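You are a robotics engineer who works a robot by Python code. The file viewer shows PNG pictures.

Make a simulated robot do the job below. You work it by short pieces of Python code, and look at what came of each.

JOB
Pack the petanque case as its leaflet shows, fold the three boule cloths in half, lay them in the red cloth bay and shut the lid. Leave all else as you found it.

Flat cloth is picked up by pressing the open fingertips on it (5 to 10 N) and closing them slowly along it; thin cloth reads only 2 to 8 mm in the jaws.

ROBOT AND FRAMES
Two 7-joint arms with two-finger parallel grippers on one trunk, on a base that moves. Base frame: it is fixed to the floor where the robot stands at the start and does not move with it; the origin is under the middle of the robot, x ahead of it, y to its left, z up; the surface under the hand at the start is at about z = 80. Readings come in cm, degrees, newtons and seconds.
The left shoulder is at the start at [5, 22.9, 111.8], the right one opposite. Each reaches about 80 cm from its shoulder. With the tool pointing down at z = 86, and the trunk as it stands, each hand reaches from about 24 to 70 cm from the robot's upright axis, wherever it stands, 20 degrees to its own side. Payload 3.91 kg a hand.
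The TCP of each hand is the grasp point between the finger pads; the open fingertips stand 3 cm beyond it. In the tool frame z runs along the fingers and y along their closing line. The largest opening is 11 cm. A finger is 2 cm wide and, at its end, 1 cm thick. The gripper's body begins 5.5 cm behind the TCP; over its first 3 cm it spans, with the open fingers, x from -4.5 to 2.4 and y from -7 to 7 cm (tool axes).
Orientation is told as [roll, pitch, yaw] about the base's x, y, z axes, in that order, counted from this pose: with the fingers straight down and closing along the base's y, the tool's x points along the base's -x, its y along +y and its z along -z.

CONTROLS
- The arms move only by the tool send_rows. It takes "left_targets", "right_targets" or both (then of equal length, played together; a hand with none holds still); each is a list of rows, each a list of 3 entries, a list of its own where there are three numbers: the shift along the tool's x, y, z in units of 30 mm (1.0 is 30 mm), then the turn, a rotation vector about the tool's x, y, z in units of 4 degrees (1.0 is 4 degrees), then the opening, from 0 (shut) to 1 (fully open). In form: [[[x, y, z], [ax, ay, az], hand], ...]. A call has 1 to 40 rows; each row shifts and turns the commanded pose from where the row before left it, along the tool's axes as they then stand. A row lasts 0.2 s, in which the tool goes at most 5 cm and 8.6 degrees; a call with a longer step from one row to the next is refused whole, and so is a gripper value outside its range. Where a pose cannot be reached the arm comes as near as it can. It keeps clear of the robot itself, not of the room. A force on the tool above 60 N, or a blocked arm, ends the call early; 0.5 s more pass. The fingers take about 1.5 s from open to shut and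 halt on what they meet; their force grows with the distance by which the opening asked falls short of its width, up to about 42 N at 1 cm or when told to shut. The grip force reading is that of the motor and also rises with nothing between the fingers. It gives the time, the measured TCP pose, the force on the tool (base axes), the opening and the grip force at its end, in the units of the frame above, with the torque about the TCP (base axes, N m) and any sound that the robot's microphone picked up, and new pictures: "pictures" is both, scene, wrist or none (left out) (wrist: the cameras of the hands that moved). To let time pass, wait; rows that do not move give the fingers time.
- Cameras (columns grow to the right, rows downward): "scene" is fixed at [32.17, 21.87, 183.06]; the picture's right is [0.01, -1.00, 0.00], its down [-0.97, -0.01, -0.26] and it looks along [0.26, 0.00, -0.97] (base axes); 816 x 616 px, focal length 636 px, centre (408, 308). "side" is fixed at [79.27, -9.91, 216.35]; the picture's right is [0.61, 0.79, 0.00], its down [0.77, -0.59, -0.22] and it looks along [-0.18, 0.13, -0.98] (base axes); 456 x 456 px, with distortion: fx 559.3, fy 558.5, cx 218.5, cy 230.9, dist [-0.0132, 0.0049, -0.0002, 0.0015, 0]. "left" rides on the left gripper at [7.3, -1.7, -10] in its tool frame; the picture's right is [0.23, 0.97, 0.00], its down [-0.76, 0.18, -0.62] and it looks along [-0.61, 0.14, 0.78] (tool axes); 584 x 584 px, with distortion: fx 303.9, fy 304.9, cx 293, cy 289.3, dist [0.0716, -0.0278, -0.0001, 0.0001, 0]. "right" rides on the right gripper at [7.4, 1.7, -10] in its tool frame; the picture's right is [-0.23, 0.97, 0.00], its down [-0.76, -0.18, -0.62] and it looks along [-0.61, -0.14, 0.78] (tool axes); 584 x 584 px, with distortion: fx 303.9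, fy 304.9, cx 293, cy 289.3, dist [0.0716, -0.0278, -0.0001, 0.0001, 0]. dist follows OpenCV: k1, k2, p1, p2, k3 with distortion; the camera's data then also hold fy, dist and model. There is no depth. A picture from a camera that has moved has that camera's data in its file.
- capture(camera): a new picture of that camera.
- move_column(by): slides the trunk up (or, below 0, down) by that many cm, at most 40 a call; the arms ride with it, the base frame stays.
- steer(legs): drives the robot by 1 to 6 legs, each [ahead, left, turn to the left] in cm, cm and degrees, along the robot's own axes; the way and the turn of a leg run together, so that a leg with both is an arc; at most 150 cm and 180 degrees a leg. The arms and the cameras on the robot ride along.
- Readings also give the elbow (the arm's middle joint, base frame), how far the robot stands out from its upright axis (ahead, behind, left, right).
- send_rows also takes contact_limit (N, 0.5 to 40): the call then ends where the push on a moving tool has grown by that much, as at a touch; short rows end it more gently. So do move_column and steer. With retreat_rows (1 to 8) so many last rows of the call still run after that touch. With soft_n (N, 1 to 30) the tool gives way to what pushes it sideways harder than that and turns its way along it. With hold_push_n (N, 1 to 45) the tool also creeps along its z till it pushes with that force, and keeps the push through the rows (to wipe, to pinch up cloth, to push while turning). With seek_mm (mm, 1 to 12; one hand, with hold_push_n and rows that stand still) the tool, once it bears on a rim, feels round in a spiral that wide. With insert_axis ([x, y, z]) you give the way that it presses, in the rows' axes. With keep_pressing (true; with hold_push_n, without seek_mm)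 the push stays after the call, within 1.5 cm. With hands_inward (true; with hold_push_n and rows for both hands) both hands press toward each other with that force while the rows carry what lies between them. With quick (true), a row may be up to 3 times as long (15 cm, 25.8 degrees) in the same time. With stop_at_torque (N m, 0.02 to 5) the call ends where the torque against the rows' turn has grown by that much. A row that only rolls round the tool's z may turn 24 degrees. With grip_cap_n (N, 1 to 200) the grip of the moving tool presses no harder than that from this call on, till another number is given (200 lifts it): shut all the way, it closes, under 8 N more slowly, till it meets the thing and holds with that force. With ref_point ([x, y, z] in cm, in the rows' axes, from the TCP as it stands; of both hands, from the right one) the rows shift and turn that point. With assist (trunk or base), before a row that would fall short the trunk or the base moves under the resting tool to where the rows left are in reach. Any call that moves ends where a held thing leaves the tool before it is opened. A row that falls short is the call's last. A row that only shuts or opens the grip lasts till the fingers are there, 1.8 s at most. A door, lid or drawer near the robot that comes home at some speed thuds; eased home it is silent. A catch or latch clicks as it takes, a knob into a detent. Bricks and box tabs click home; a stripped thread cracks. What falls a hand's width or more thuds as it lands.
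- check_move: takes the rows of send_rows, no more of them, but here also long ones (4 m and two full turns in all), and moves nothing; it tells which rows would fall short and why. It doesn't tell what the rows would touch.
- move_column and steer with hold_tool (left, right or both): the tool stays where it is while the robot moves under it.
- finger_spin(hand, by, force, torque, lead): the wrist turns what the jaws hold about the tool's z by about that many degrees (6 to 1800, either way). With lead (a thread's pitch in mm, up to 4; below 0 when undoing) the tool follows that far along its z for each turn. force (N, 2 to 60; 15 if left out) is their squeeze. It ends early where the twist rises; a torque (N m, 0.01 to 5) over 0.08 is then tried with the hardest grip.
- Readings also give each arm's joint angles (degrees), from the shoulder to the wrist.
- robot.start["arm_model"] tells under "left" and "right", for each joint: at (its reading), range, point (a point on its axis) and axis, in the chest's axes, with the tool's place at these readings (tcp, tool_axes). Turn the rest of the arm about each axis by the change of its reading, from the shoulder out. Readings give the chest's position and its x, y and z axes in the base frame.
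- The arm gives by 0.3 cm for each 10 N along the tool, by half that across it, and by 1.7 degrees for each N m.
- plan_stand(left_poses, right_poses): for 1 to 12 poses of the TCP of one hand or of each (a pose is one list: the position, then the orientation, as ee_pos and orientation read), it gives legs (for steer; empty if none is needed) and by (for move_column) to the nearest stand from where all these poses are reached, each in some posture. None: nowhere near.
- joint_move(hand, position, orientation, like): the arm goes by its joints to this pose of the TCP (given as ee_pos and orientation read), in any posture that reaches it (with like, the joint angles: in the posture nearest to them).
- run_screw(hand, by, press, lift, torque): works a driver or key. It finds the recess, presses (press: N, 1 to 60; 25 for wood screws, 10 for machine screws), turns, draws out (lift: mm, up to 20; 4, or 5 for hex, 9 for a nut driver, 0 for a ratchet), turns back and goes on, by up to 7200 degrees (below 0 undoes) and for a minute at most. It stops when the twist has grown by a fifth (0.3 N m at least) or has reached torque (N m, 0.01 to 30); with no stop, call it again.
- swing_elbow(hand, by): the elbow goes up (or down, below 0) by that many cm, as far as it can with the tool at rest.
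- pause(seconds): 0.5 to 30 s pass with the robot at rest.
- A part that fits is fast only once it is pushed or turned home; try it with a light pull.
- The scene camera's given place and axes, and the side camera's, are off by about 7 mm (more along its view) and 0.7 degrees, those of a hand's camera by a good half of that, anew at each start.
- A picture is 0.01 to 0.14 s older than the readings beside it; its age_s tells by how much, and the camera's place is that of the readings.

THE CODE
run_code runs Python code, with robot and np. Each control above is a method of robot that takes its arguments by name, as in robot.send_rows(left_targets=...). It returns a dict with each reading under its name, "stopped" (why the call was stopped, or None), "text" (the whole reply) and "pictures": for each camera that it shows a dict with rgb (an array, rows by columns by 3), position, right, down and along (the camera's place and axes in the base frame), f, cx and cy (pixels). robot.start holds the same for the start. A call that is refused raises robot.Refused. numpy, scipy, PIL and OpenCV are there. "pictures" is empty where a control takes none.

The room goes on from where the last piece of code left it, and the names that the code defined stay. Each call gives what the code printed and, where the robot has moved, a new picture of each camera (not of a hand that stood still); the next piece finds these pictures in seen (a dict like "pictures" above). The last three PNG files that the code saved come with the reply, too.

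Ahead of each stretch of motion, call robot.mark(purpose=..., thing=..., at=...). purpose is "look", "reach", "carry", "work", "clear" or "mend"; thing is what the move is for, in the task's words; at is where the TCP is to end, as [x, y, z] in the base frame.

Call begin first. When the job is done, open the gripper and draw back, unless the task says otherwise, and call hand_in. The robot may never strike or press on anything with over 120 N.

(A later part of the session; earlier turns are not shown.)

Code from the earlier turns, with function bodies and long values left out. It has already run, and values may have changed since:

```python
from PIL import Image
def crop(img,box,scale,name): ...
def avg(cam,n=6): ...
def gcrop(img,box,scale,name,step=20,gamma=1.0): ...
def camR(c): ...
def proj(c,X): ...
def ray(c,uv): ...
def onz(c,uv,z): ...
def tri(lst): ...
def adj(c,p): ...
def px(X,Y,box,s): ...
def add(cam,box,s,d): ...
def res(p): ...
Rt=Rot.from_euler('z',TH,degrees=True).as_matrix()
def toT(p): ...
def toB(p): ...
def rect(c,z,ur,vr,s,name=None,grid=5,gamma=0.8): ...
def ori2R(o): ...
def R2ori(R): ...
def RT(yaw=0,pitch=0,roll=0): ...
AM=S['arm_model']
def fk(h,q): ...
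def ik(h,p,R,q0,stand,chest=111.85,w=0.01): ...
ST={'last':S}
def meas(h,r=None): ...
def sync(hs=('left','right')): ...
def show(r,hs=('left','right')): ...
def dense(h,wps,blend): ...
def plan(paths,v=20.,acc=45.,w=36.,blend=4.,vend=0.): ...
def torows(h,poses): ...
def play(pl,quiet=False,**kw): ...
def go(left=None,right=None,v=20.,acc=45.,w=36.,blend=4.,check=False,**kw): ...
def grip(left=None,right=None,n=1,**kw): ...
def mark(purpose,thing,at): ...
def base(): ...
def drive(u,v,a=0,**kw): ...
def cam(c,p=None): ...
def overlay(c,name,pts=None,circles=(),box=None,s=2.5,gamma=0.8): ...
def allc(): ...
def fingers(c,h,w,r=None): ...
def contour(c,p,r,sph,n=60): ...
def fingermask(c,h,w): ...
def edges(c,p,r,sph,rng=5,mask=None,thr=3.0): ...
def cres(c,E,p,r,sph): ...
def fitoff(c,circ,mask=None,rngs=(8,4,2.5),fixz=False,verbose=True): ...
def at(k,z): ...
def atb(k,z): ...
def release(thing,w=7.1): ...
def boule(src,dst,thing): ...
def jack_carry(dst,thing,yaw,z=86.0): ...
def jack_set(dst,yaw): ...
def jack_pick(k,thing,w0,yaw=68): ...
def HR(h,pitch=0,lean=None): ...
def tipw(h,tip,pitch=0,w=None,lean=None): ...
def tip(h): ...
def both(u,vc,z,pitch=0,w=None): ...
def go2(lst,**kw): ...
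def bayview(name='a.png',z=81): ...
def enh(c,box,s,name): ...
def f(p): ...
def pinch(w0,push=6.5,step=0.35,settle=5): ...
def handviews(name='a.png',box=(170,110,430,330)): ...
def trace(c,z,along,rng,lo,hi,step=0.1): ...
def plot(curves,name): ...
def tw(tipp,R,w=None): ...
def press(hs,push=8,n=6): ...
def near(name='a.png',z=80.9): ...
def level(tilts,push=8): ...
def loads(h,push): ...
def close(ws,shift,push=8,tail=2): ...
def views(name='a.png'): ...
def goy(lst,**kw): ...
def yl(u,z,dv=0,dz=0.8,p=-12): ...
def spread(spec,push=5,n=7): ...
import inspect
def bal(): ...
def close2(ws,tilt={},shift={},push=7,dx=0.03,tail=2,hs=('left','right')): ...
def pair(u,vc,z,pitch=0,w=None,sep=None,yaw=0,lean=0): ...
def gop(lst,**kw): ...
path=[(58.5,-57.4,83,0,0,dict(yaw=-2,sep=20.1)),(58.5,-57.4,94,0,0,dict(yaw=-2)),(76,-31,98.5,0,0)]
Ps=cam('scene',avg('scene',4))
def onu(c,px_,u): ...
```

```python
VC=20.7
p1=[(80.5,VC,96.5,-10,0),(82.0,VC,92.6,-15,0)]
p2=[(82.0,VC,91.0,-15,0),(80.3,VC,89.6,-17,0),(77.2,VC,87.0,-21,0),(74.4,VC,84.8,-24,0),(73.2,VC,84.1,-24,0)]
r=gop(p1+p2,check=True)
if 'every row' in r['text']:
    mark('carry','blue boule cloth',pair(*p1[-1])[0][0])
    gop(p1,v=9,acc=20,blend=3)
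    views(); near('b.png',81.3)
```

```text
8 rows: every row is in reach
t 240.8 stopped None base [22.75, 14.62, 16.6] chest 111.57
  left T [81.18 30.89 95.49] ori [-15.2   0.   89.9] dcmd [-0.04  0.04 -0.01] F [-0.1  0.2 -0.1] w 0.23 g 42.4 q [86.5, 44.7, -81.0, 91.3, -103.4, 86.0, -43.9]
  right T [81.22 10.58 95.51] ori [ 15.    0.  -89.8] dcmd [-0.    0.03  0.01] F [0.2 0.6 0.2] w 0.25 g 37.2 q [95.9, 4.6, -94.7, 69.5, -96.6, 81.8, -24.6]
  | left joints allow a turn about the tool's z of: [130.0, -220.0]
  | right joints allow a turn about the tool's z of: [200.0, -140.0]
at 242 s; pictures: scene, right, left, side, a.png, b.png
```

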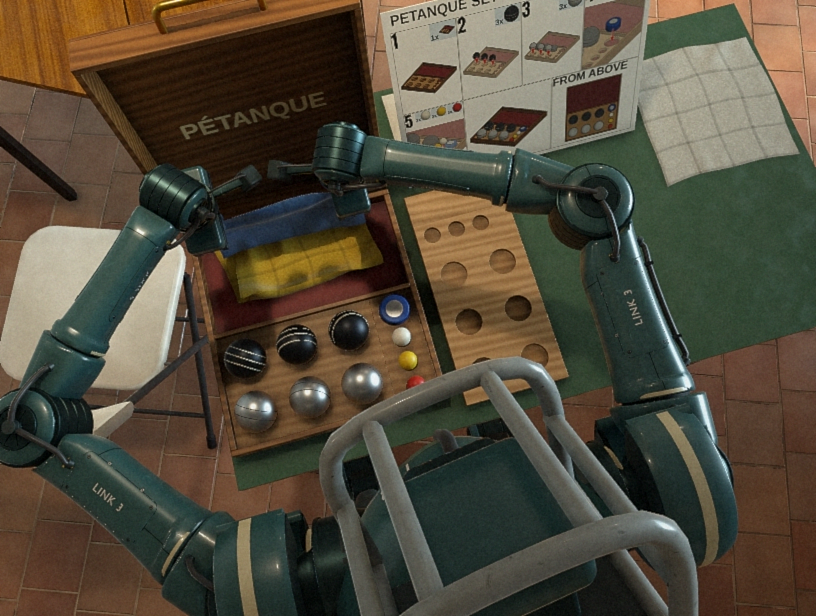

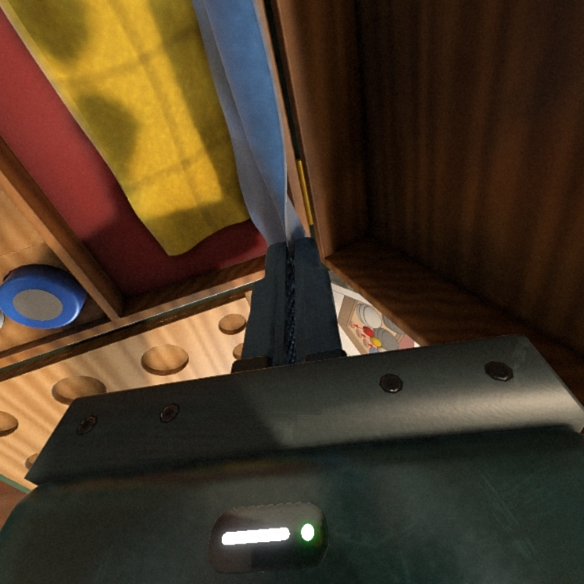

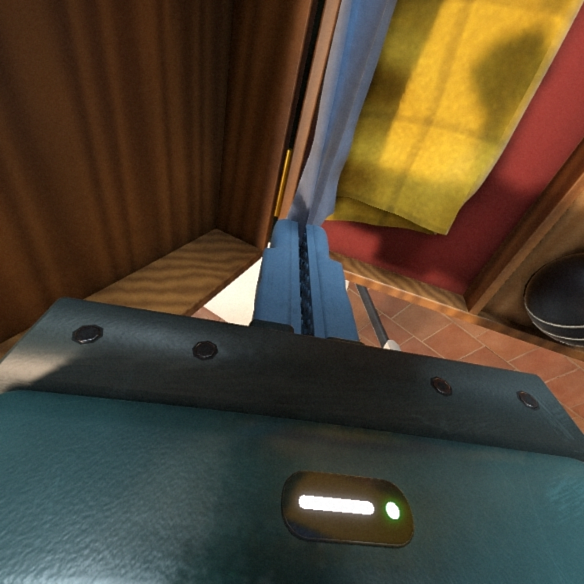

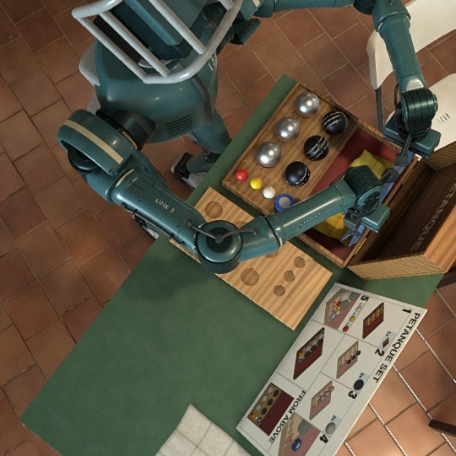

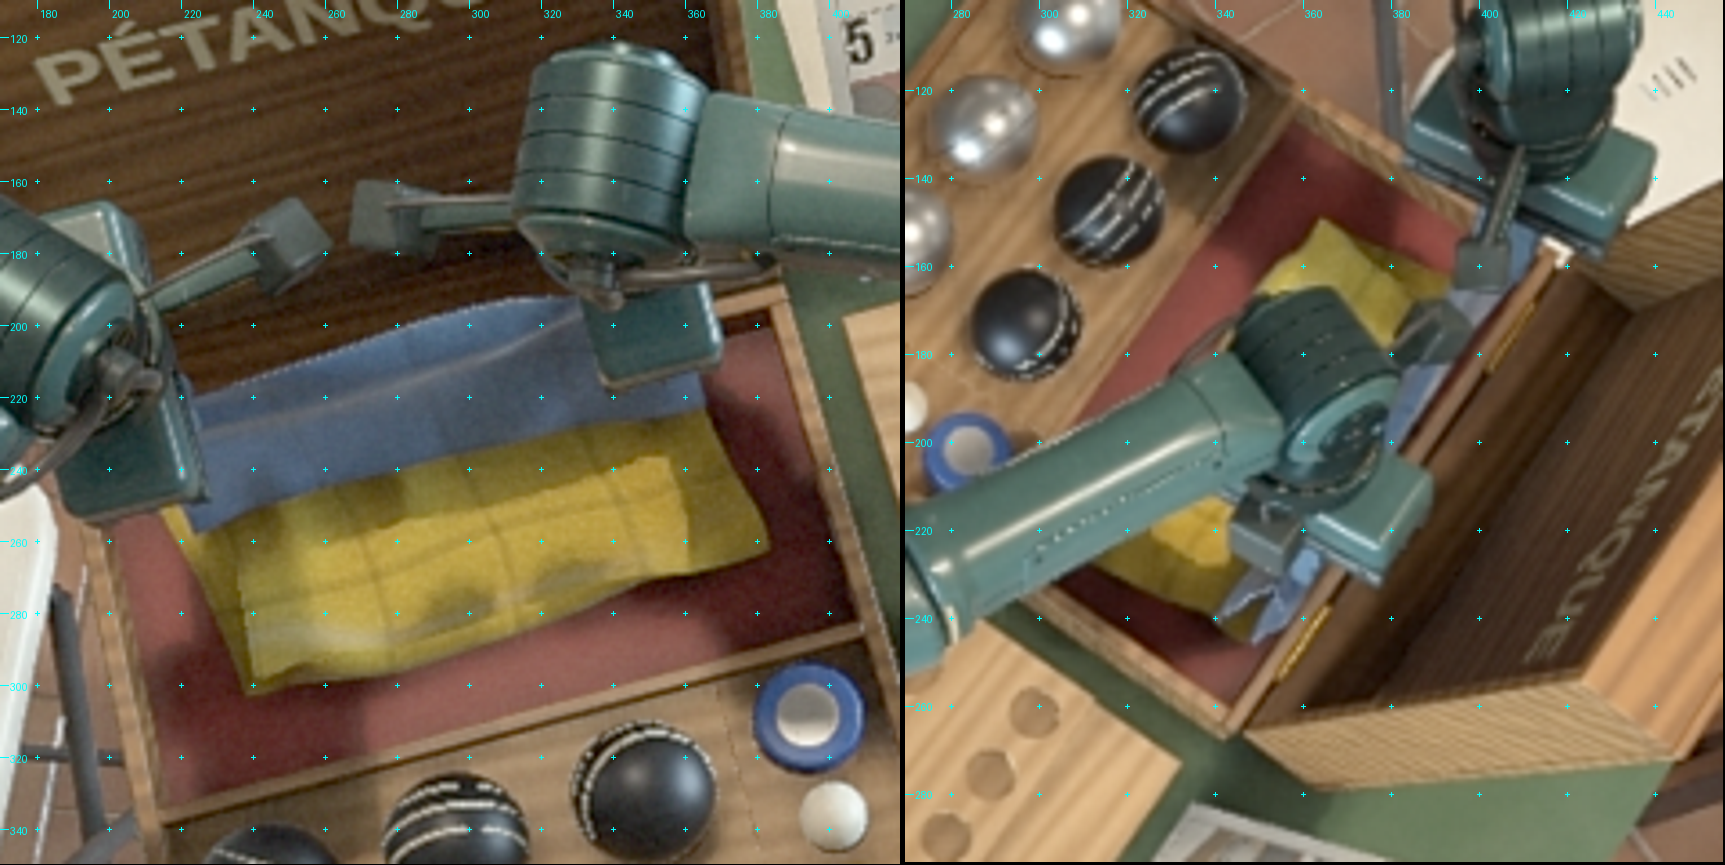

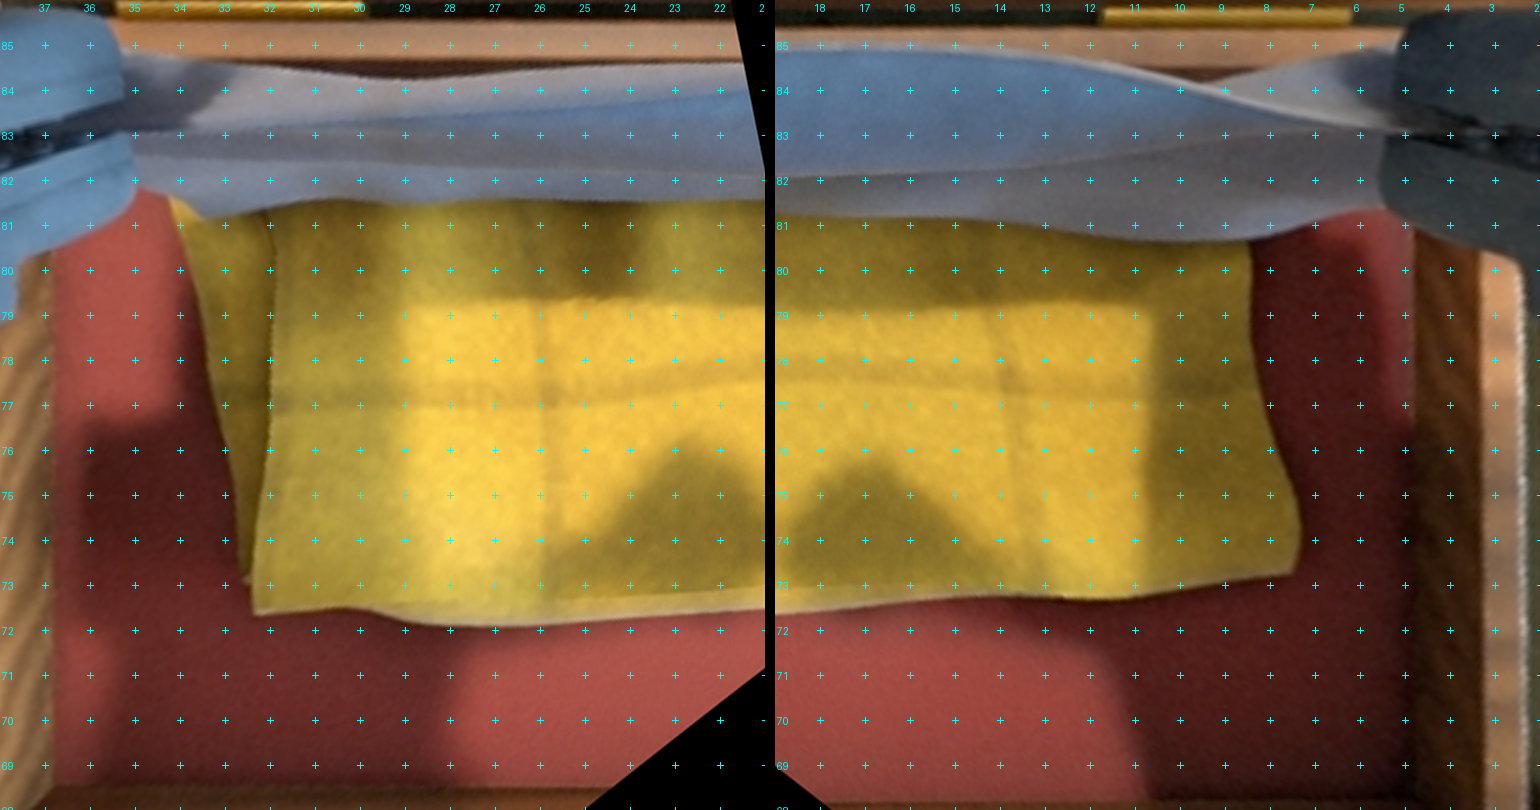

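```python
p2=[(82.3,VC,91.3,-15,0),(80.3,VC,89.7,-17,0),(77.0,VC,87.1,-21,0),(74.2,VC,85.0,-24,0),(72.8,VC,84.2,-24,0)]
mark('carry','blue boule cloth',pair(*p2[-1])[0][0])
r=gop(p2,v=7,acc=20,blend=2)
views(); near('b.png',81.8)
```

```text
t 244.4 stopped None base [22.75, 14.62, 16.6] chest 111.57
  left T [71.58 30.91 86.95] ori [-23.6   0.2  89.9] dcmd [-0.    0.06  0.01] F [0.6 0.2 0.1] w 0.23 g 41.9 q [74.1, 58.9, -85.8, 119.9, -123.0, 74.9, -25.2]
  right T [71.63 10.55 86.96] ori [ 23.8   0.1 -89.9] dcmd [0.05 0.   0.02] F [ 0.2  0.7 -0.2] w 0.25 g 37.2 q [90.8, 10.0, -104.0, 99.2, -115.9, 76.9, 4.8]
  | left joints allow a turn about the tool's z of: [150.0, -240.0]
  | right joints allow a turn about the tool's z of: [200.0, -180.0]
at 244 s; pictures: scene, right, left, side, a.png, b.png
```

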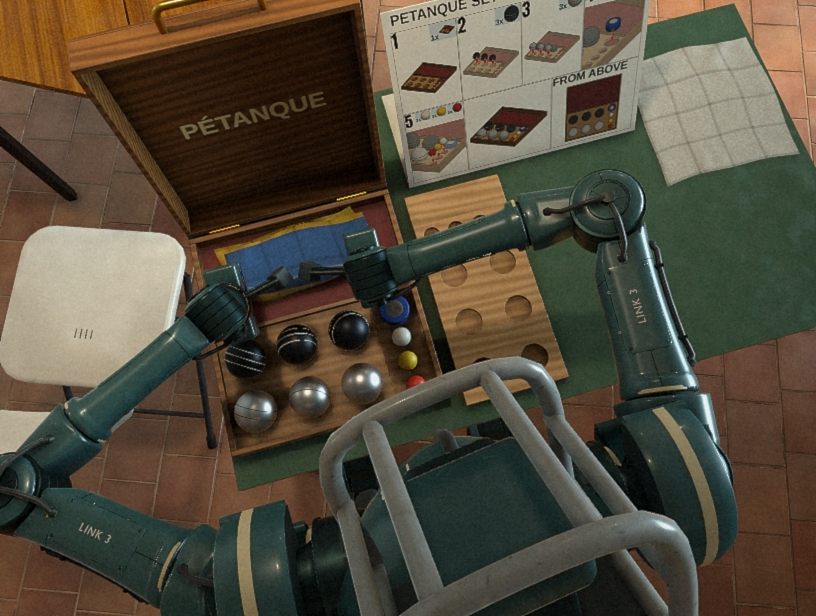

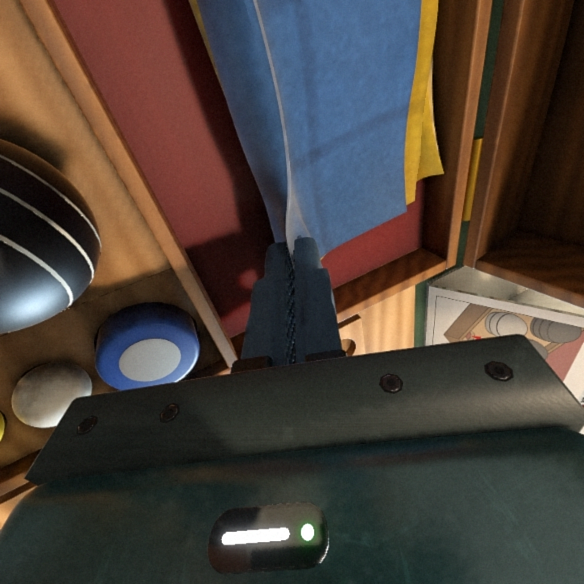

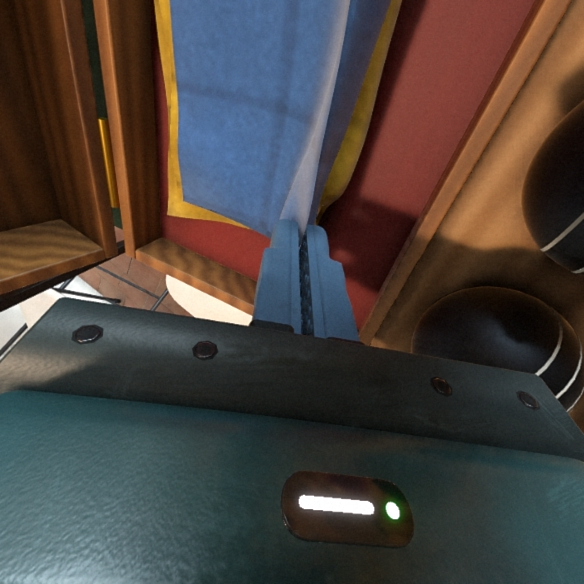

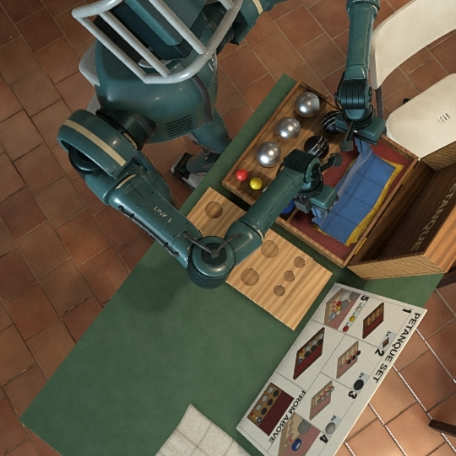

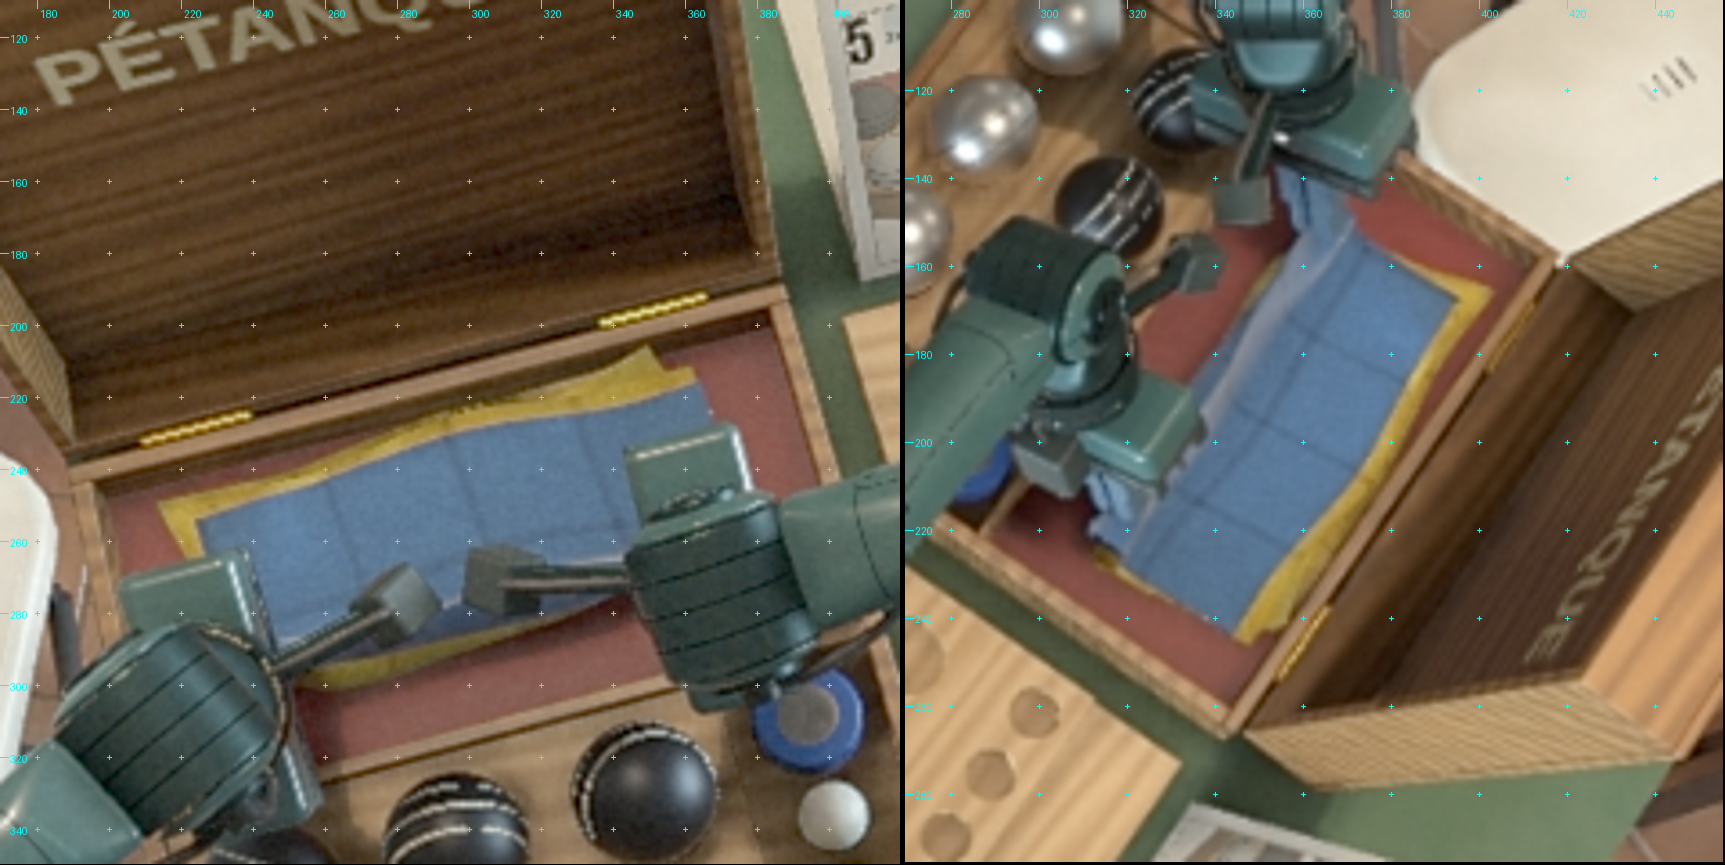

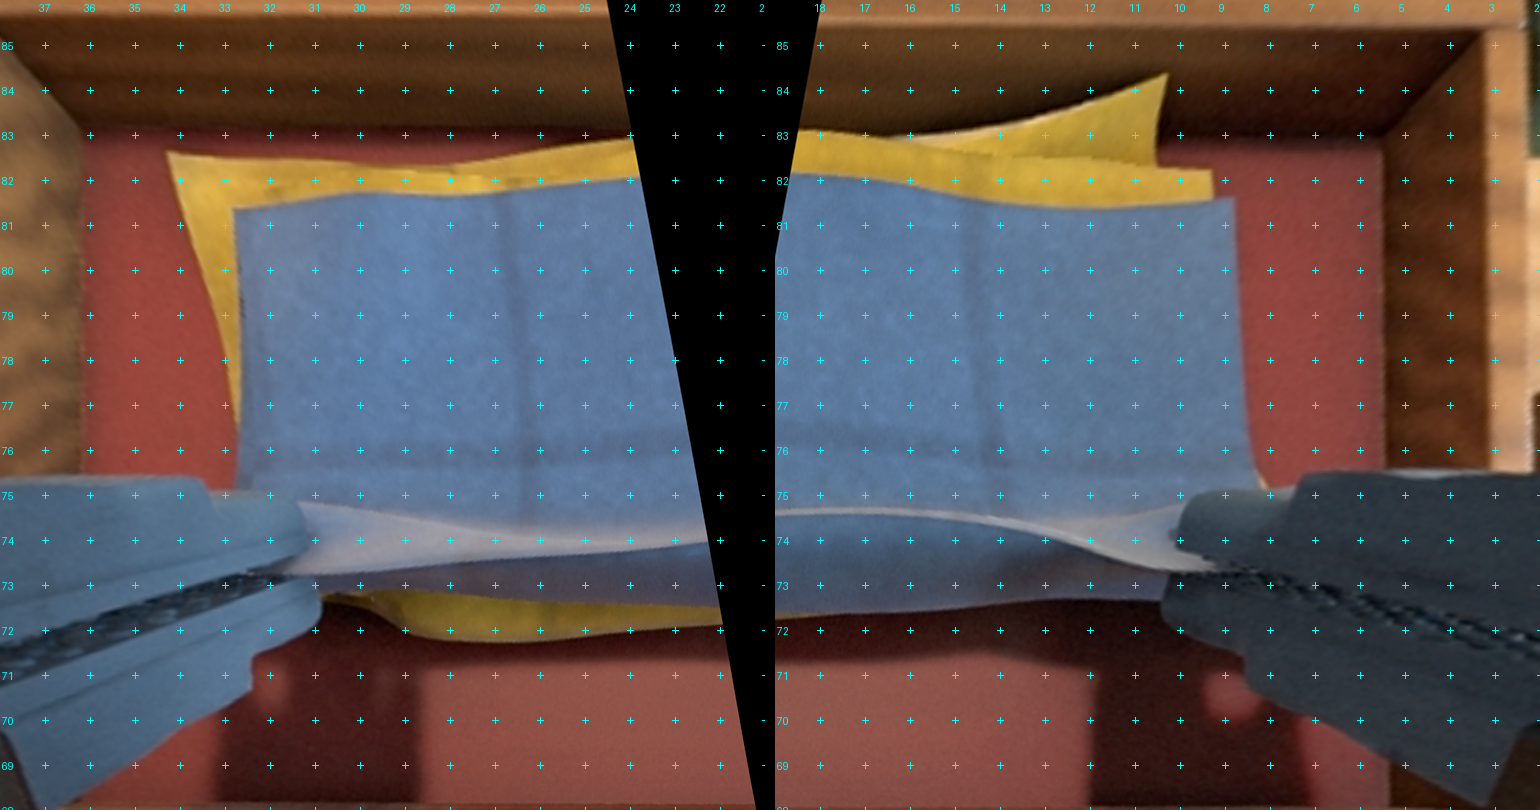

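```python
mark('clear','blue boule cloth',pair(71,VC,95,0)[0][0])
grip(left=1.8,right=1.8,quiet=True)
p3=[(70.4,VC,84.5,-18,1.8),(69.7,VC,87.0,-12,1.8),(71,VC,95,0,6.2,dict(sep=20.6))]
r=gop(p3,v=9,acc=25,blend=1.5)
views(); near('b.png',82.3)
```

```text
t 247.3 stopped None base [22.75, 14.62, 16.6] chest 111.58
  left T [70.96 31.02 97.98] ori [ 0.1  0.  89.8] dcmd [-0.04  0.02 -0.02] F [0.  0.5 0.3] w 6.17 g 0.2 q [89.0, 51.0, -78.9, 104.3, -88.0, 100.2, -36.7]
  right T [71.07 10.48 98.05] ori [ -0.1  -0.2 -89.9] dcmd [0.07 0.08 0.05] F [ 0.5  0.6 -0.2] w 6.17 g 0.1 q [97.1, 8.8, -89.2, 83.5, -83.2, 92.9, -15.3]
  | left joints allow a turn about the tool's z of: [130.0, -210.0]
  | right joints allow a turn about the tool's z of: [190.0, -150.0]
at 247 s; pictures: scene, right, left, side, a.png, b.png
```

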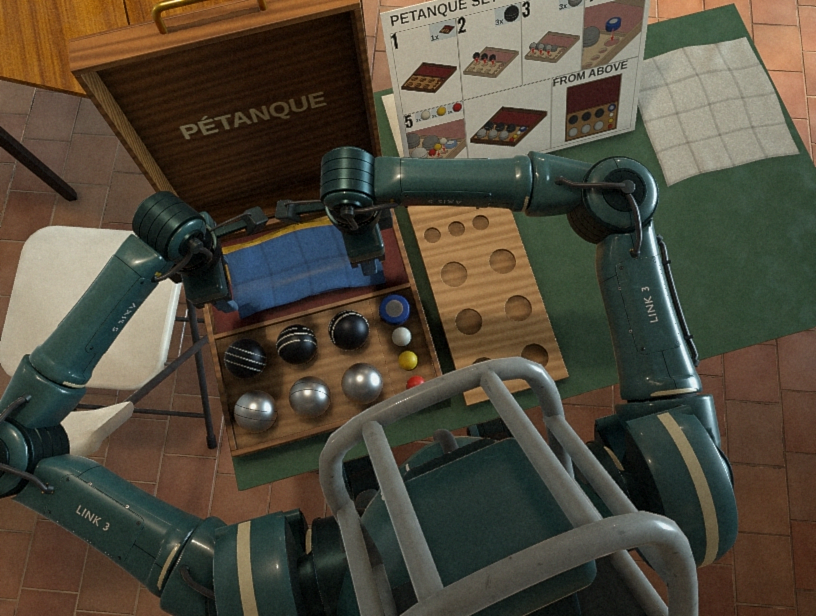

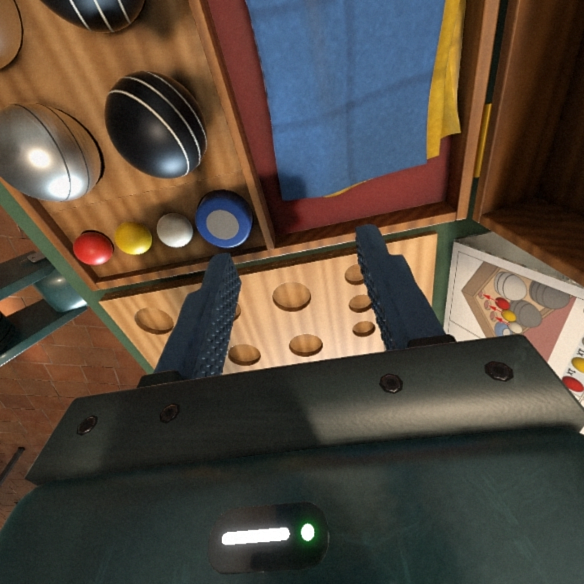

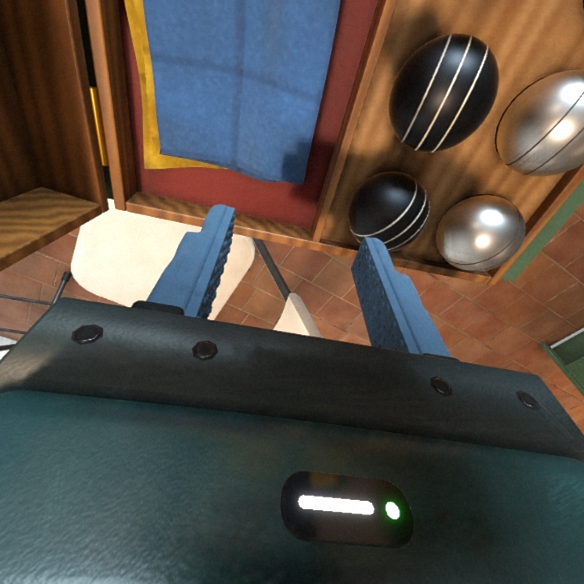

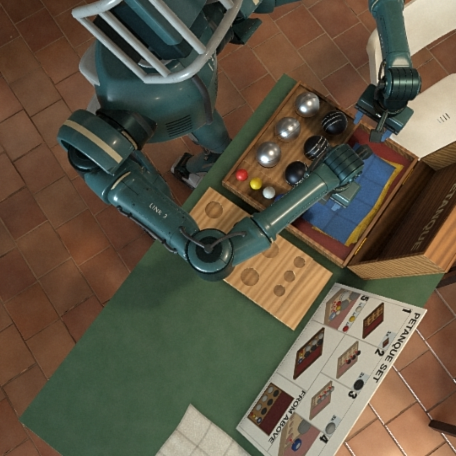

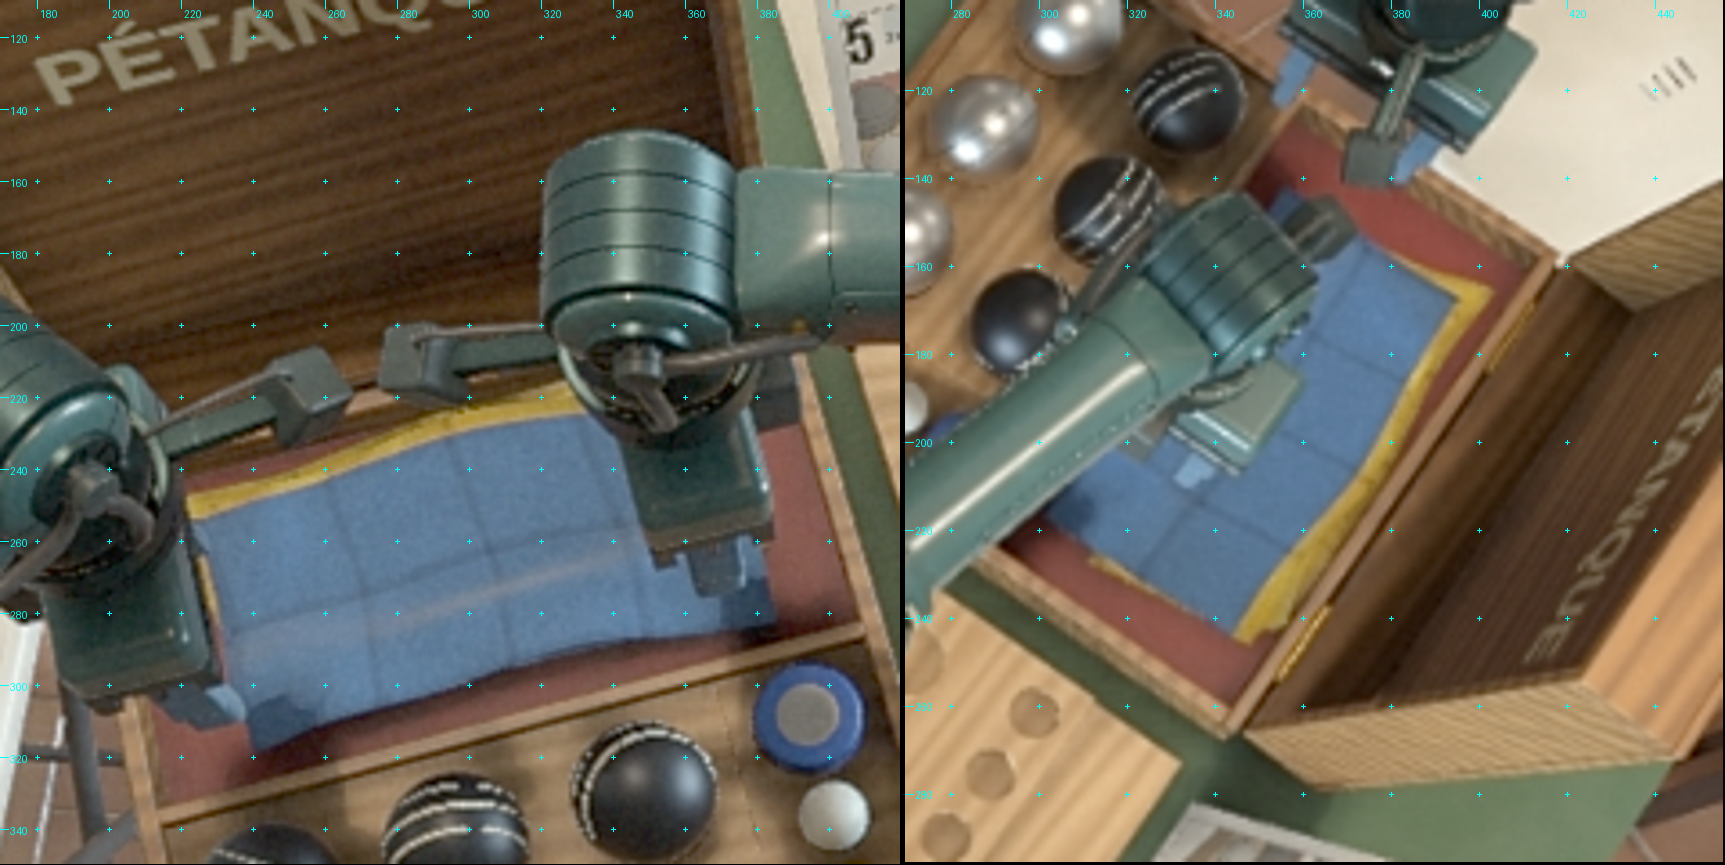

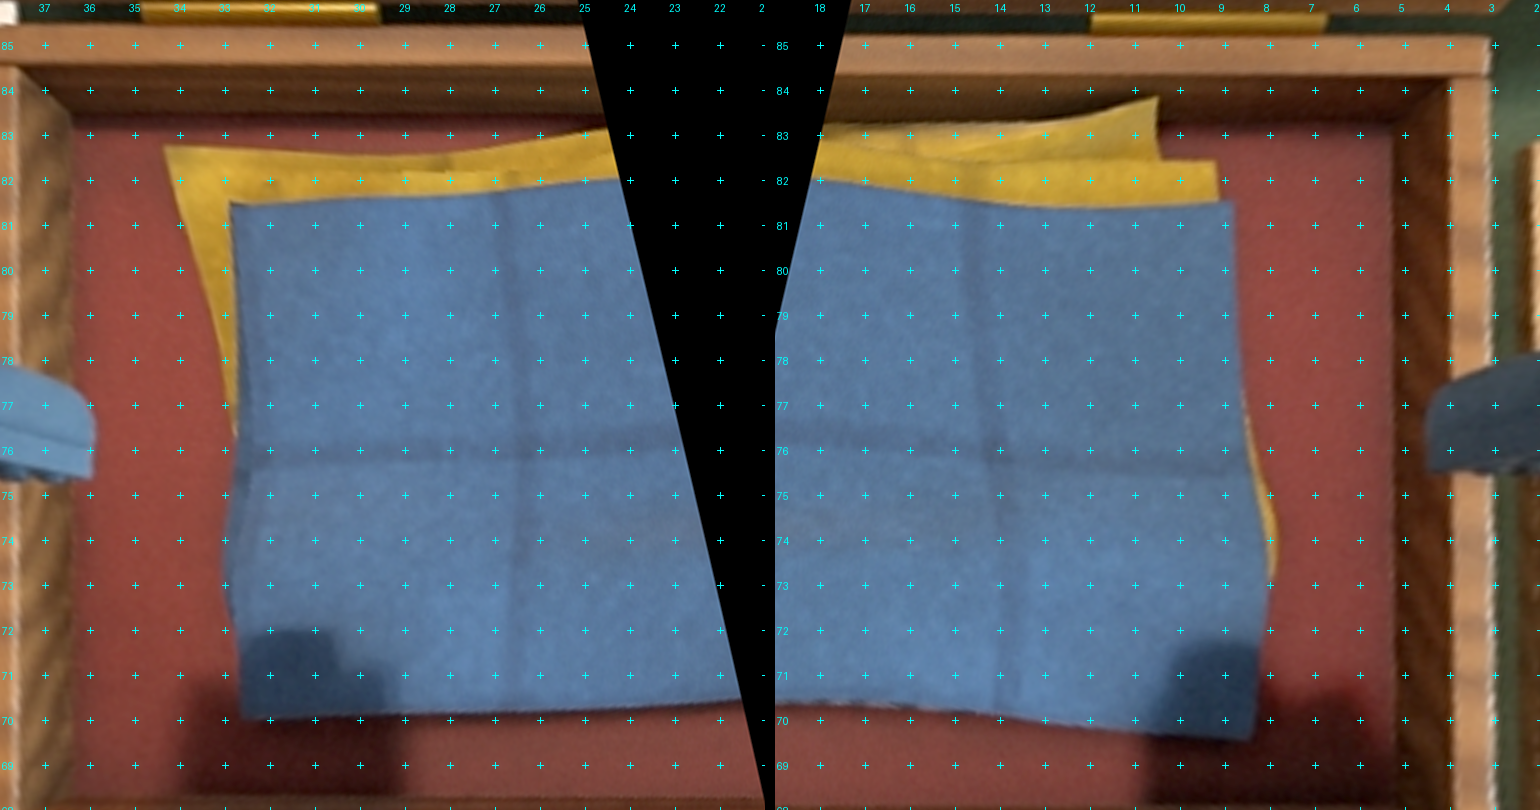

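```python
Ps=cam('scene',avg('scene',6))
rect(Ps,80.2,(70,103),(-74,-38),28,'a.png',grid=2)
qL=ST['last']['left_joint angles']; qR=ST['last']['right_joint angles']
print(qL,qR)
```

```text
[89.0, 51.0, -78.9, 104.3, -88.0, 100.2, -36.7] [97.1, 8.8, -89.2, 83.5, -83.2, 92.9, -15.3]
at 247 s; pictures: a.png
```

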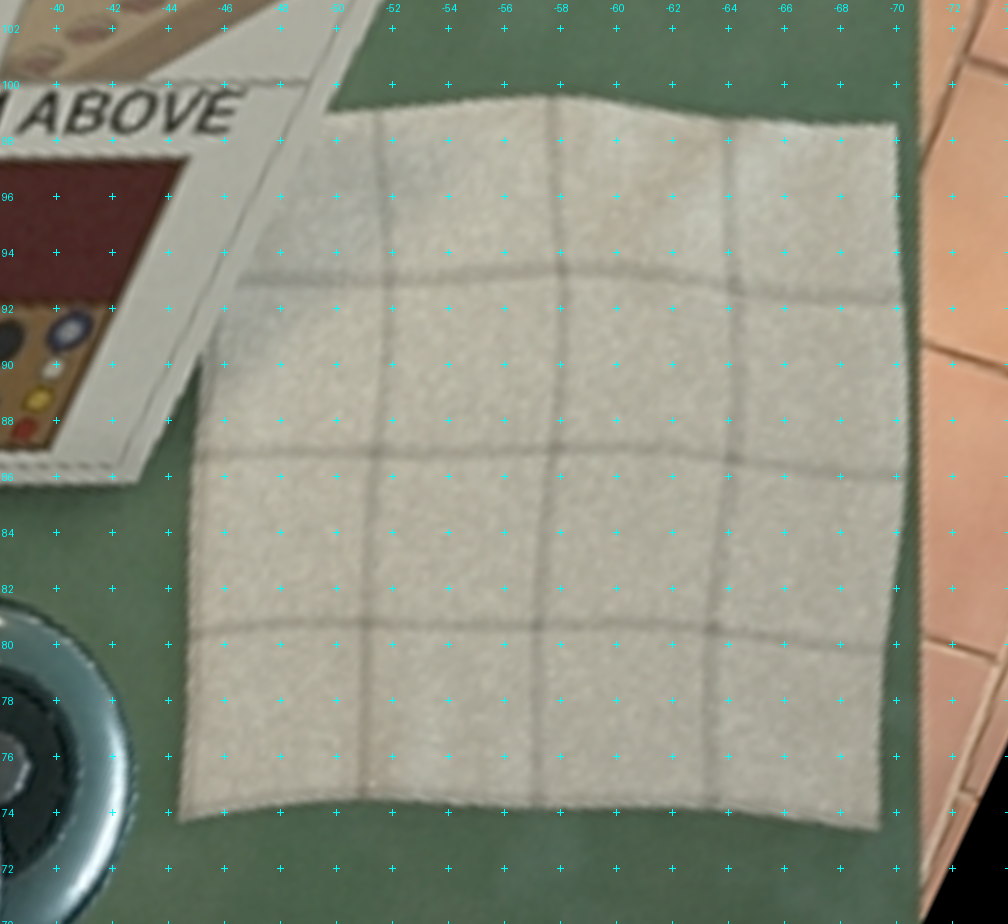

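```python
TLw=np.array([86.75,-48.6,80.15]); TRw=np.array([86.1,-68.0,80.15]); RLw=RT(88); RRw=RT(-92,0,4.5)
for st in [(25.5,-43.5,0),(26,-42,-9),(26.5,-42.5,-8),(27,-42,-8),(27,-43,-6),(27.5,-42,-10)]:
    out=[]
    for h,T_,R_,q0 in (('left',TLw,RLw,[90,10,-90,70,-90,90,-25]),('right',TRw,RRw,[90,30,-90,70,-90,90,-45])):
        q,e,pts=ik(h,tw(T_,R_)[0],R_,np.array(q0,float),st,chest=111.6)
        out.append('%s e %.2f q %s elbow %s'%(h,e,q.round(0),pts[3].round(0)))
    print(st); print('  ','\n   '.join(out))
print(AM['left']['range'])
def pose6(p,R): return [float(x) for x in toB(p)]+[float(x) for x in R2ori(R)]
r=robot.plan_stand(left_poses=[pose6(*tw(TLw,RLw)[:2])],right_poses=[pose6(*tw(TRw,RRw)[:2])]); print(r['text'])
```

```text
(25.5, -43.5, 0)
   left e 2.02 q [ 80. -22. -92.   8. -93.  79. -62.] elbow [ 58. -34. 107.]
   right e 0.00 q [ 80.  29. -90.  52. -90.  79. -65.] elbow [ 58. -80. 107.]
(26, -42, -9)
   left e 0.00 q [ 81.  -6. -93.  27. -93.  81. -49.] elbow [ 64. -30. 107.]
   right e 0.00 q [ 81.  11. -89.  33. -89.  81. -76.] elbow [ 57. -74. 107.]
(26.5, -42.5, -8)
   left e 0.00 q [ 81.  -5. -93.  30. -93.  81. -48.] elbow [ 64. -30. 107.]
   right e 0.00 q [ 81.  15. -90.  40. -90.  80. -72.] elbow [ 57. -76. 107.]
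(27, -42, -8)
   left e 0.00 q [ 81.  -5. -93.  32. -93.  81. -47.] elbow [ 65. -29. 107.]
   right e 0.00 q [ 81.  17. -90.  43. -90.  80. -71.] elbow [ 57. -77. 107.]
(27, -43, -6)
   left e 0.00 q [ 81.  -8. -93.  29. -93.  81. -49.] elbow [ 64. -30. 107.]
   right e 0.00 q [ 80.  21. -90.  48. -90.  80. -68.] elbow [ 58. -79. 107.]
(27.5, -42, -10)
   left e 0.00 q [ 81.   1. -93.  41. -93.  81. -41.] elbow [ 66. -27. 107.]
   right e 0.00 q [ 81.  14. -90.  41. -90.  80. -72.] elbow [ 57. -76. 107.]
[[-66.0, 170.0], [-23.0, 147.0], [-147.0, 147.0], [2.0, 144.0], [-164.0, 164.0], [-115.0, 115.0], [-172.0, 172.0]]
legs: [[45.0, -105.0, 0.0], [0.0, 0.0, 30.0]]
by: 0.0
at 247 s; pictures: scene, side
```

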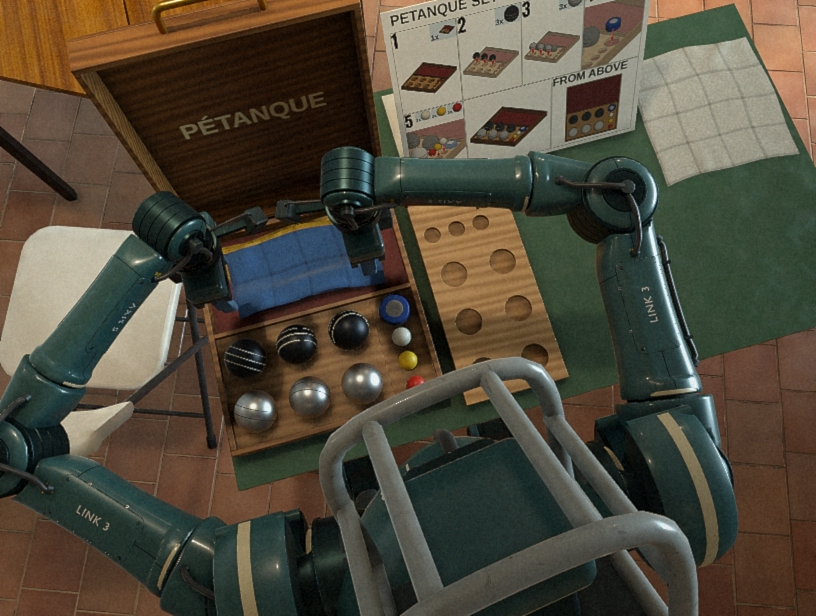

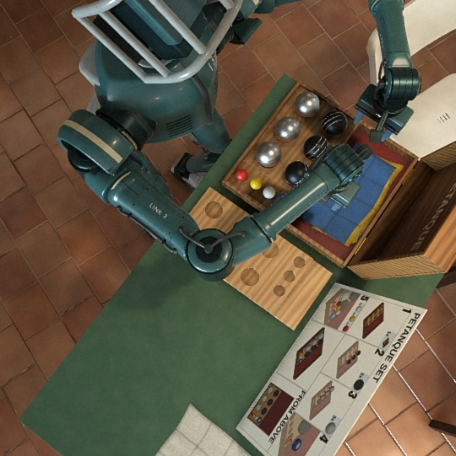

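```python
mark('reach','white boule cloth',[74.7,-26,98])
r=drive(26.8,-42.3,-8.5)
print(tip('left'),tip('right'))
Lp=[tw([80,-47.5,94],RT(86),6.2),tw([86.3,-48.9,89],RLw,6.2)]; Rp=[tw([79,-68,94],RT(-94,0,2),6.2),tw([85.7,-68.3,89],RRw,6.2)]
go(left=Lp+[tw(TLw,RLw,6.2)],right=Rp+[tw(TRw,RRw,6.2)],check=True)
PRr=cam('right',avg('right',2)); rect(PRr,80.2,(70,103),(-74,-38),24,'a.png',grid=2)
```

```text
t 252.1 stopped None base [37.03, -32.93, 7.2] chest 111.57
  left T [ 74.51 -25.96  97.96] ori [ 0.  0. 81.] dcmd [0. 0. 0.] F [0.1 0.6 0.3] w 6.17 g 0.0 q [89.0, 51.0, -78.9, 104.4, -88.0, 100.2, -36.6]
  right T [ 71.42 -46.27  98.03] ori [  0.   -0.2 -98.7] dcmd [0. 0. 0.] F [0.5 0.4 0.1] w 6.17 g 0.1 q [97.0, 8.8, -89.2, 83.7, -83.3, 92.8, -15.2]
stand [ 26.23 -42.05  -9.2 ]
[ 74.5108729 -25.9638753  94.96     ] [ 71.42093996 -46.27835198  95.03001828]
12 rows: every row is in reach
at 252 s; pictures: scene, right, left, side, a.png
```

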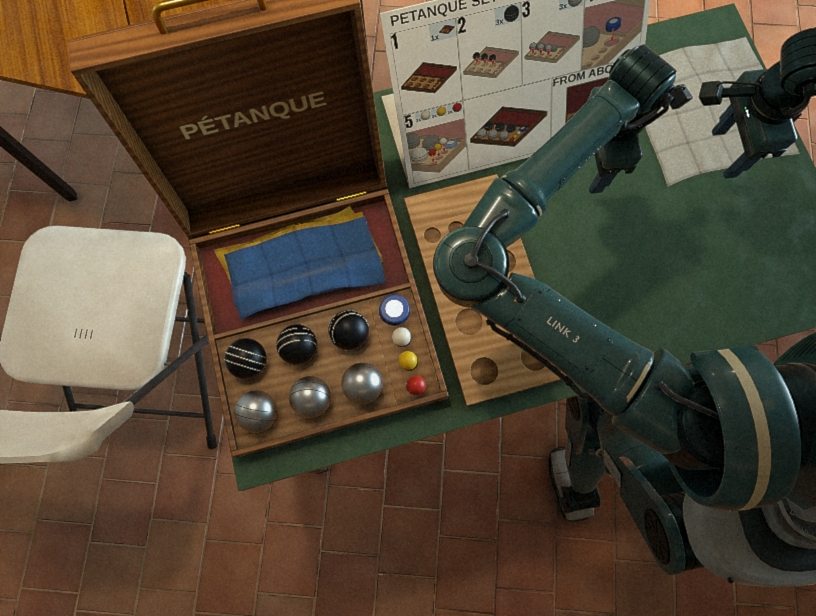

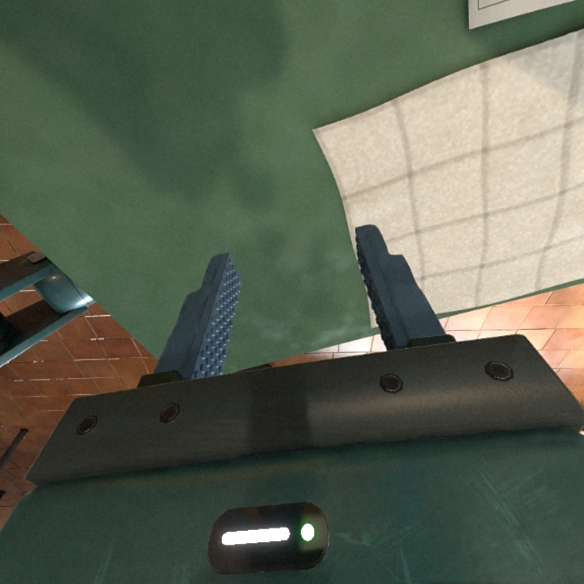

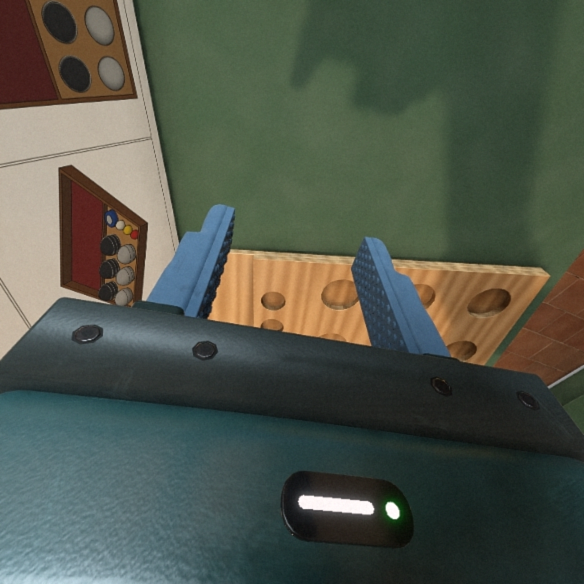

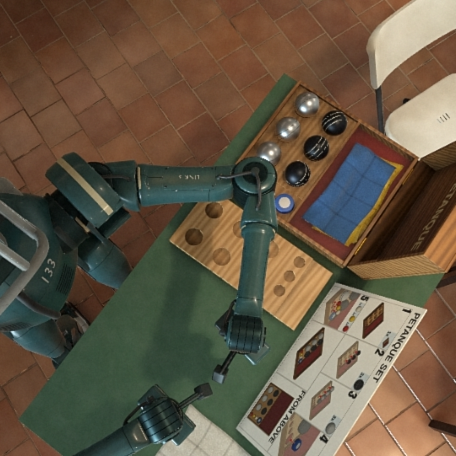

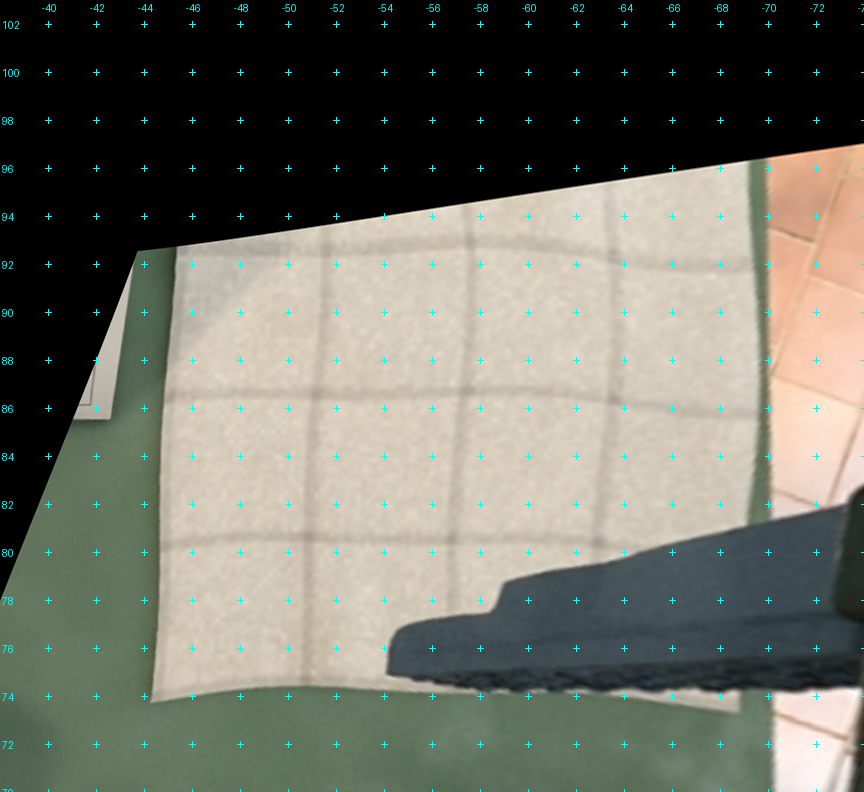

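```python
TLw=np.array([86.6,-48.6,80.15]); TRw=np.array([85.95,-67.9,80.15])
Lp=[tw([80,-46.5,93],RT(86),6.2),tw(TLw+[0,0,6.5],RLw,6.2)]; Rp=[tw([79,-66.8,93],RT(-94,0,2),6.2),tw(TRw+[0,0,6.5],RRw,6.2)]
mark('reach','white boule cloth',TLw+[0,0,9.5])
r=go(left=Lp,right=Rp,v=18,blend=6)
PL=cam('left',avg('left',2)); PRr=cam('right',avg('right',2))
a=rect(PL,80.2,(72,101),(-56,-38),30,None,grid=1); b=rect(PRr,80.2,(72,101),(-74,-58),30,None,grid=1)
im=Image.new('RGB',(a.width+b.width+5,a.height)); im.paste(a,(0,0)); im.paste(b,(a.width+5,0)); im.save('a.png')
```

```text
t 254.7 stopped None base [37.03, -32.93, 7.2] chest 111.58
  left T [ 86.62 -48.64  89.6 ] ori [-0.1 -0.2 87.8] dcmd [ 0.02 -0.04 -0.05] F [0.2 0.4 0.8] w 6.17 g 0.1 q [85.4, -2.5, -85.2, 35.6, -96.9, 89.3, -45.3]
  right T [ 85.97 -68.19  89.61] ori [ -0.2   4.4 -92.2] dcmd [ 0.02 -0.05 -0.03] F [0.3 0.4 0. ] w 6.17 g 0.1 q [87.0, 15.1, -89.9, 40.3, -87.1, 86.2, -71.8]
  | left joints allow a turn about the tool's z of: [120.0, -220.0]
  | right joints allow a turn about the tool's z of: [240.0, -100.0]
at 255 s; pictures: scene, right, left, side, a.png
```

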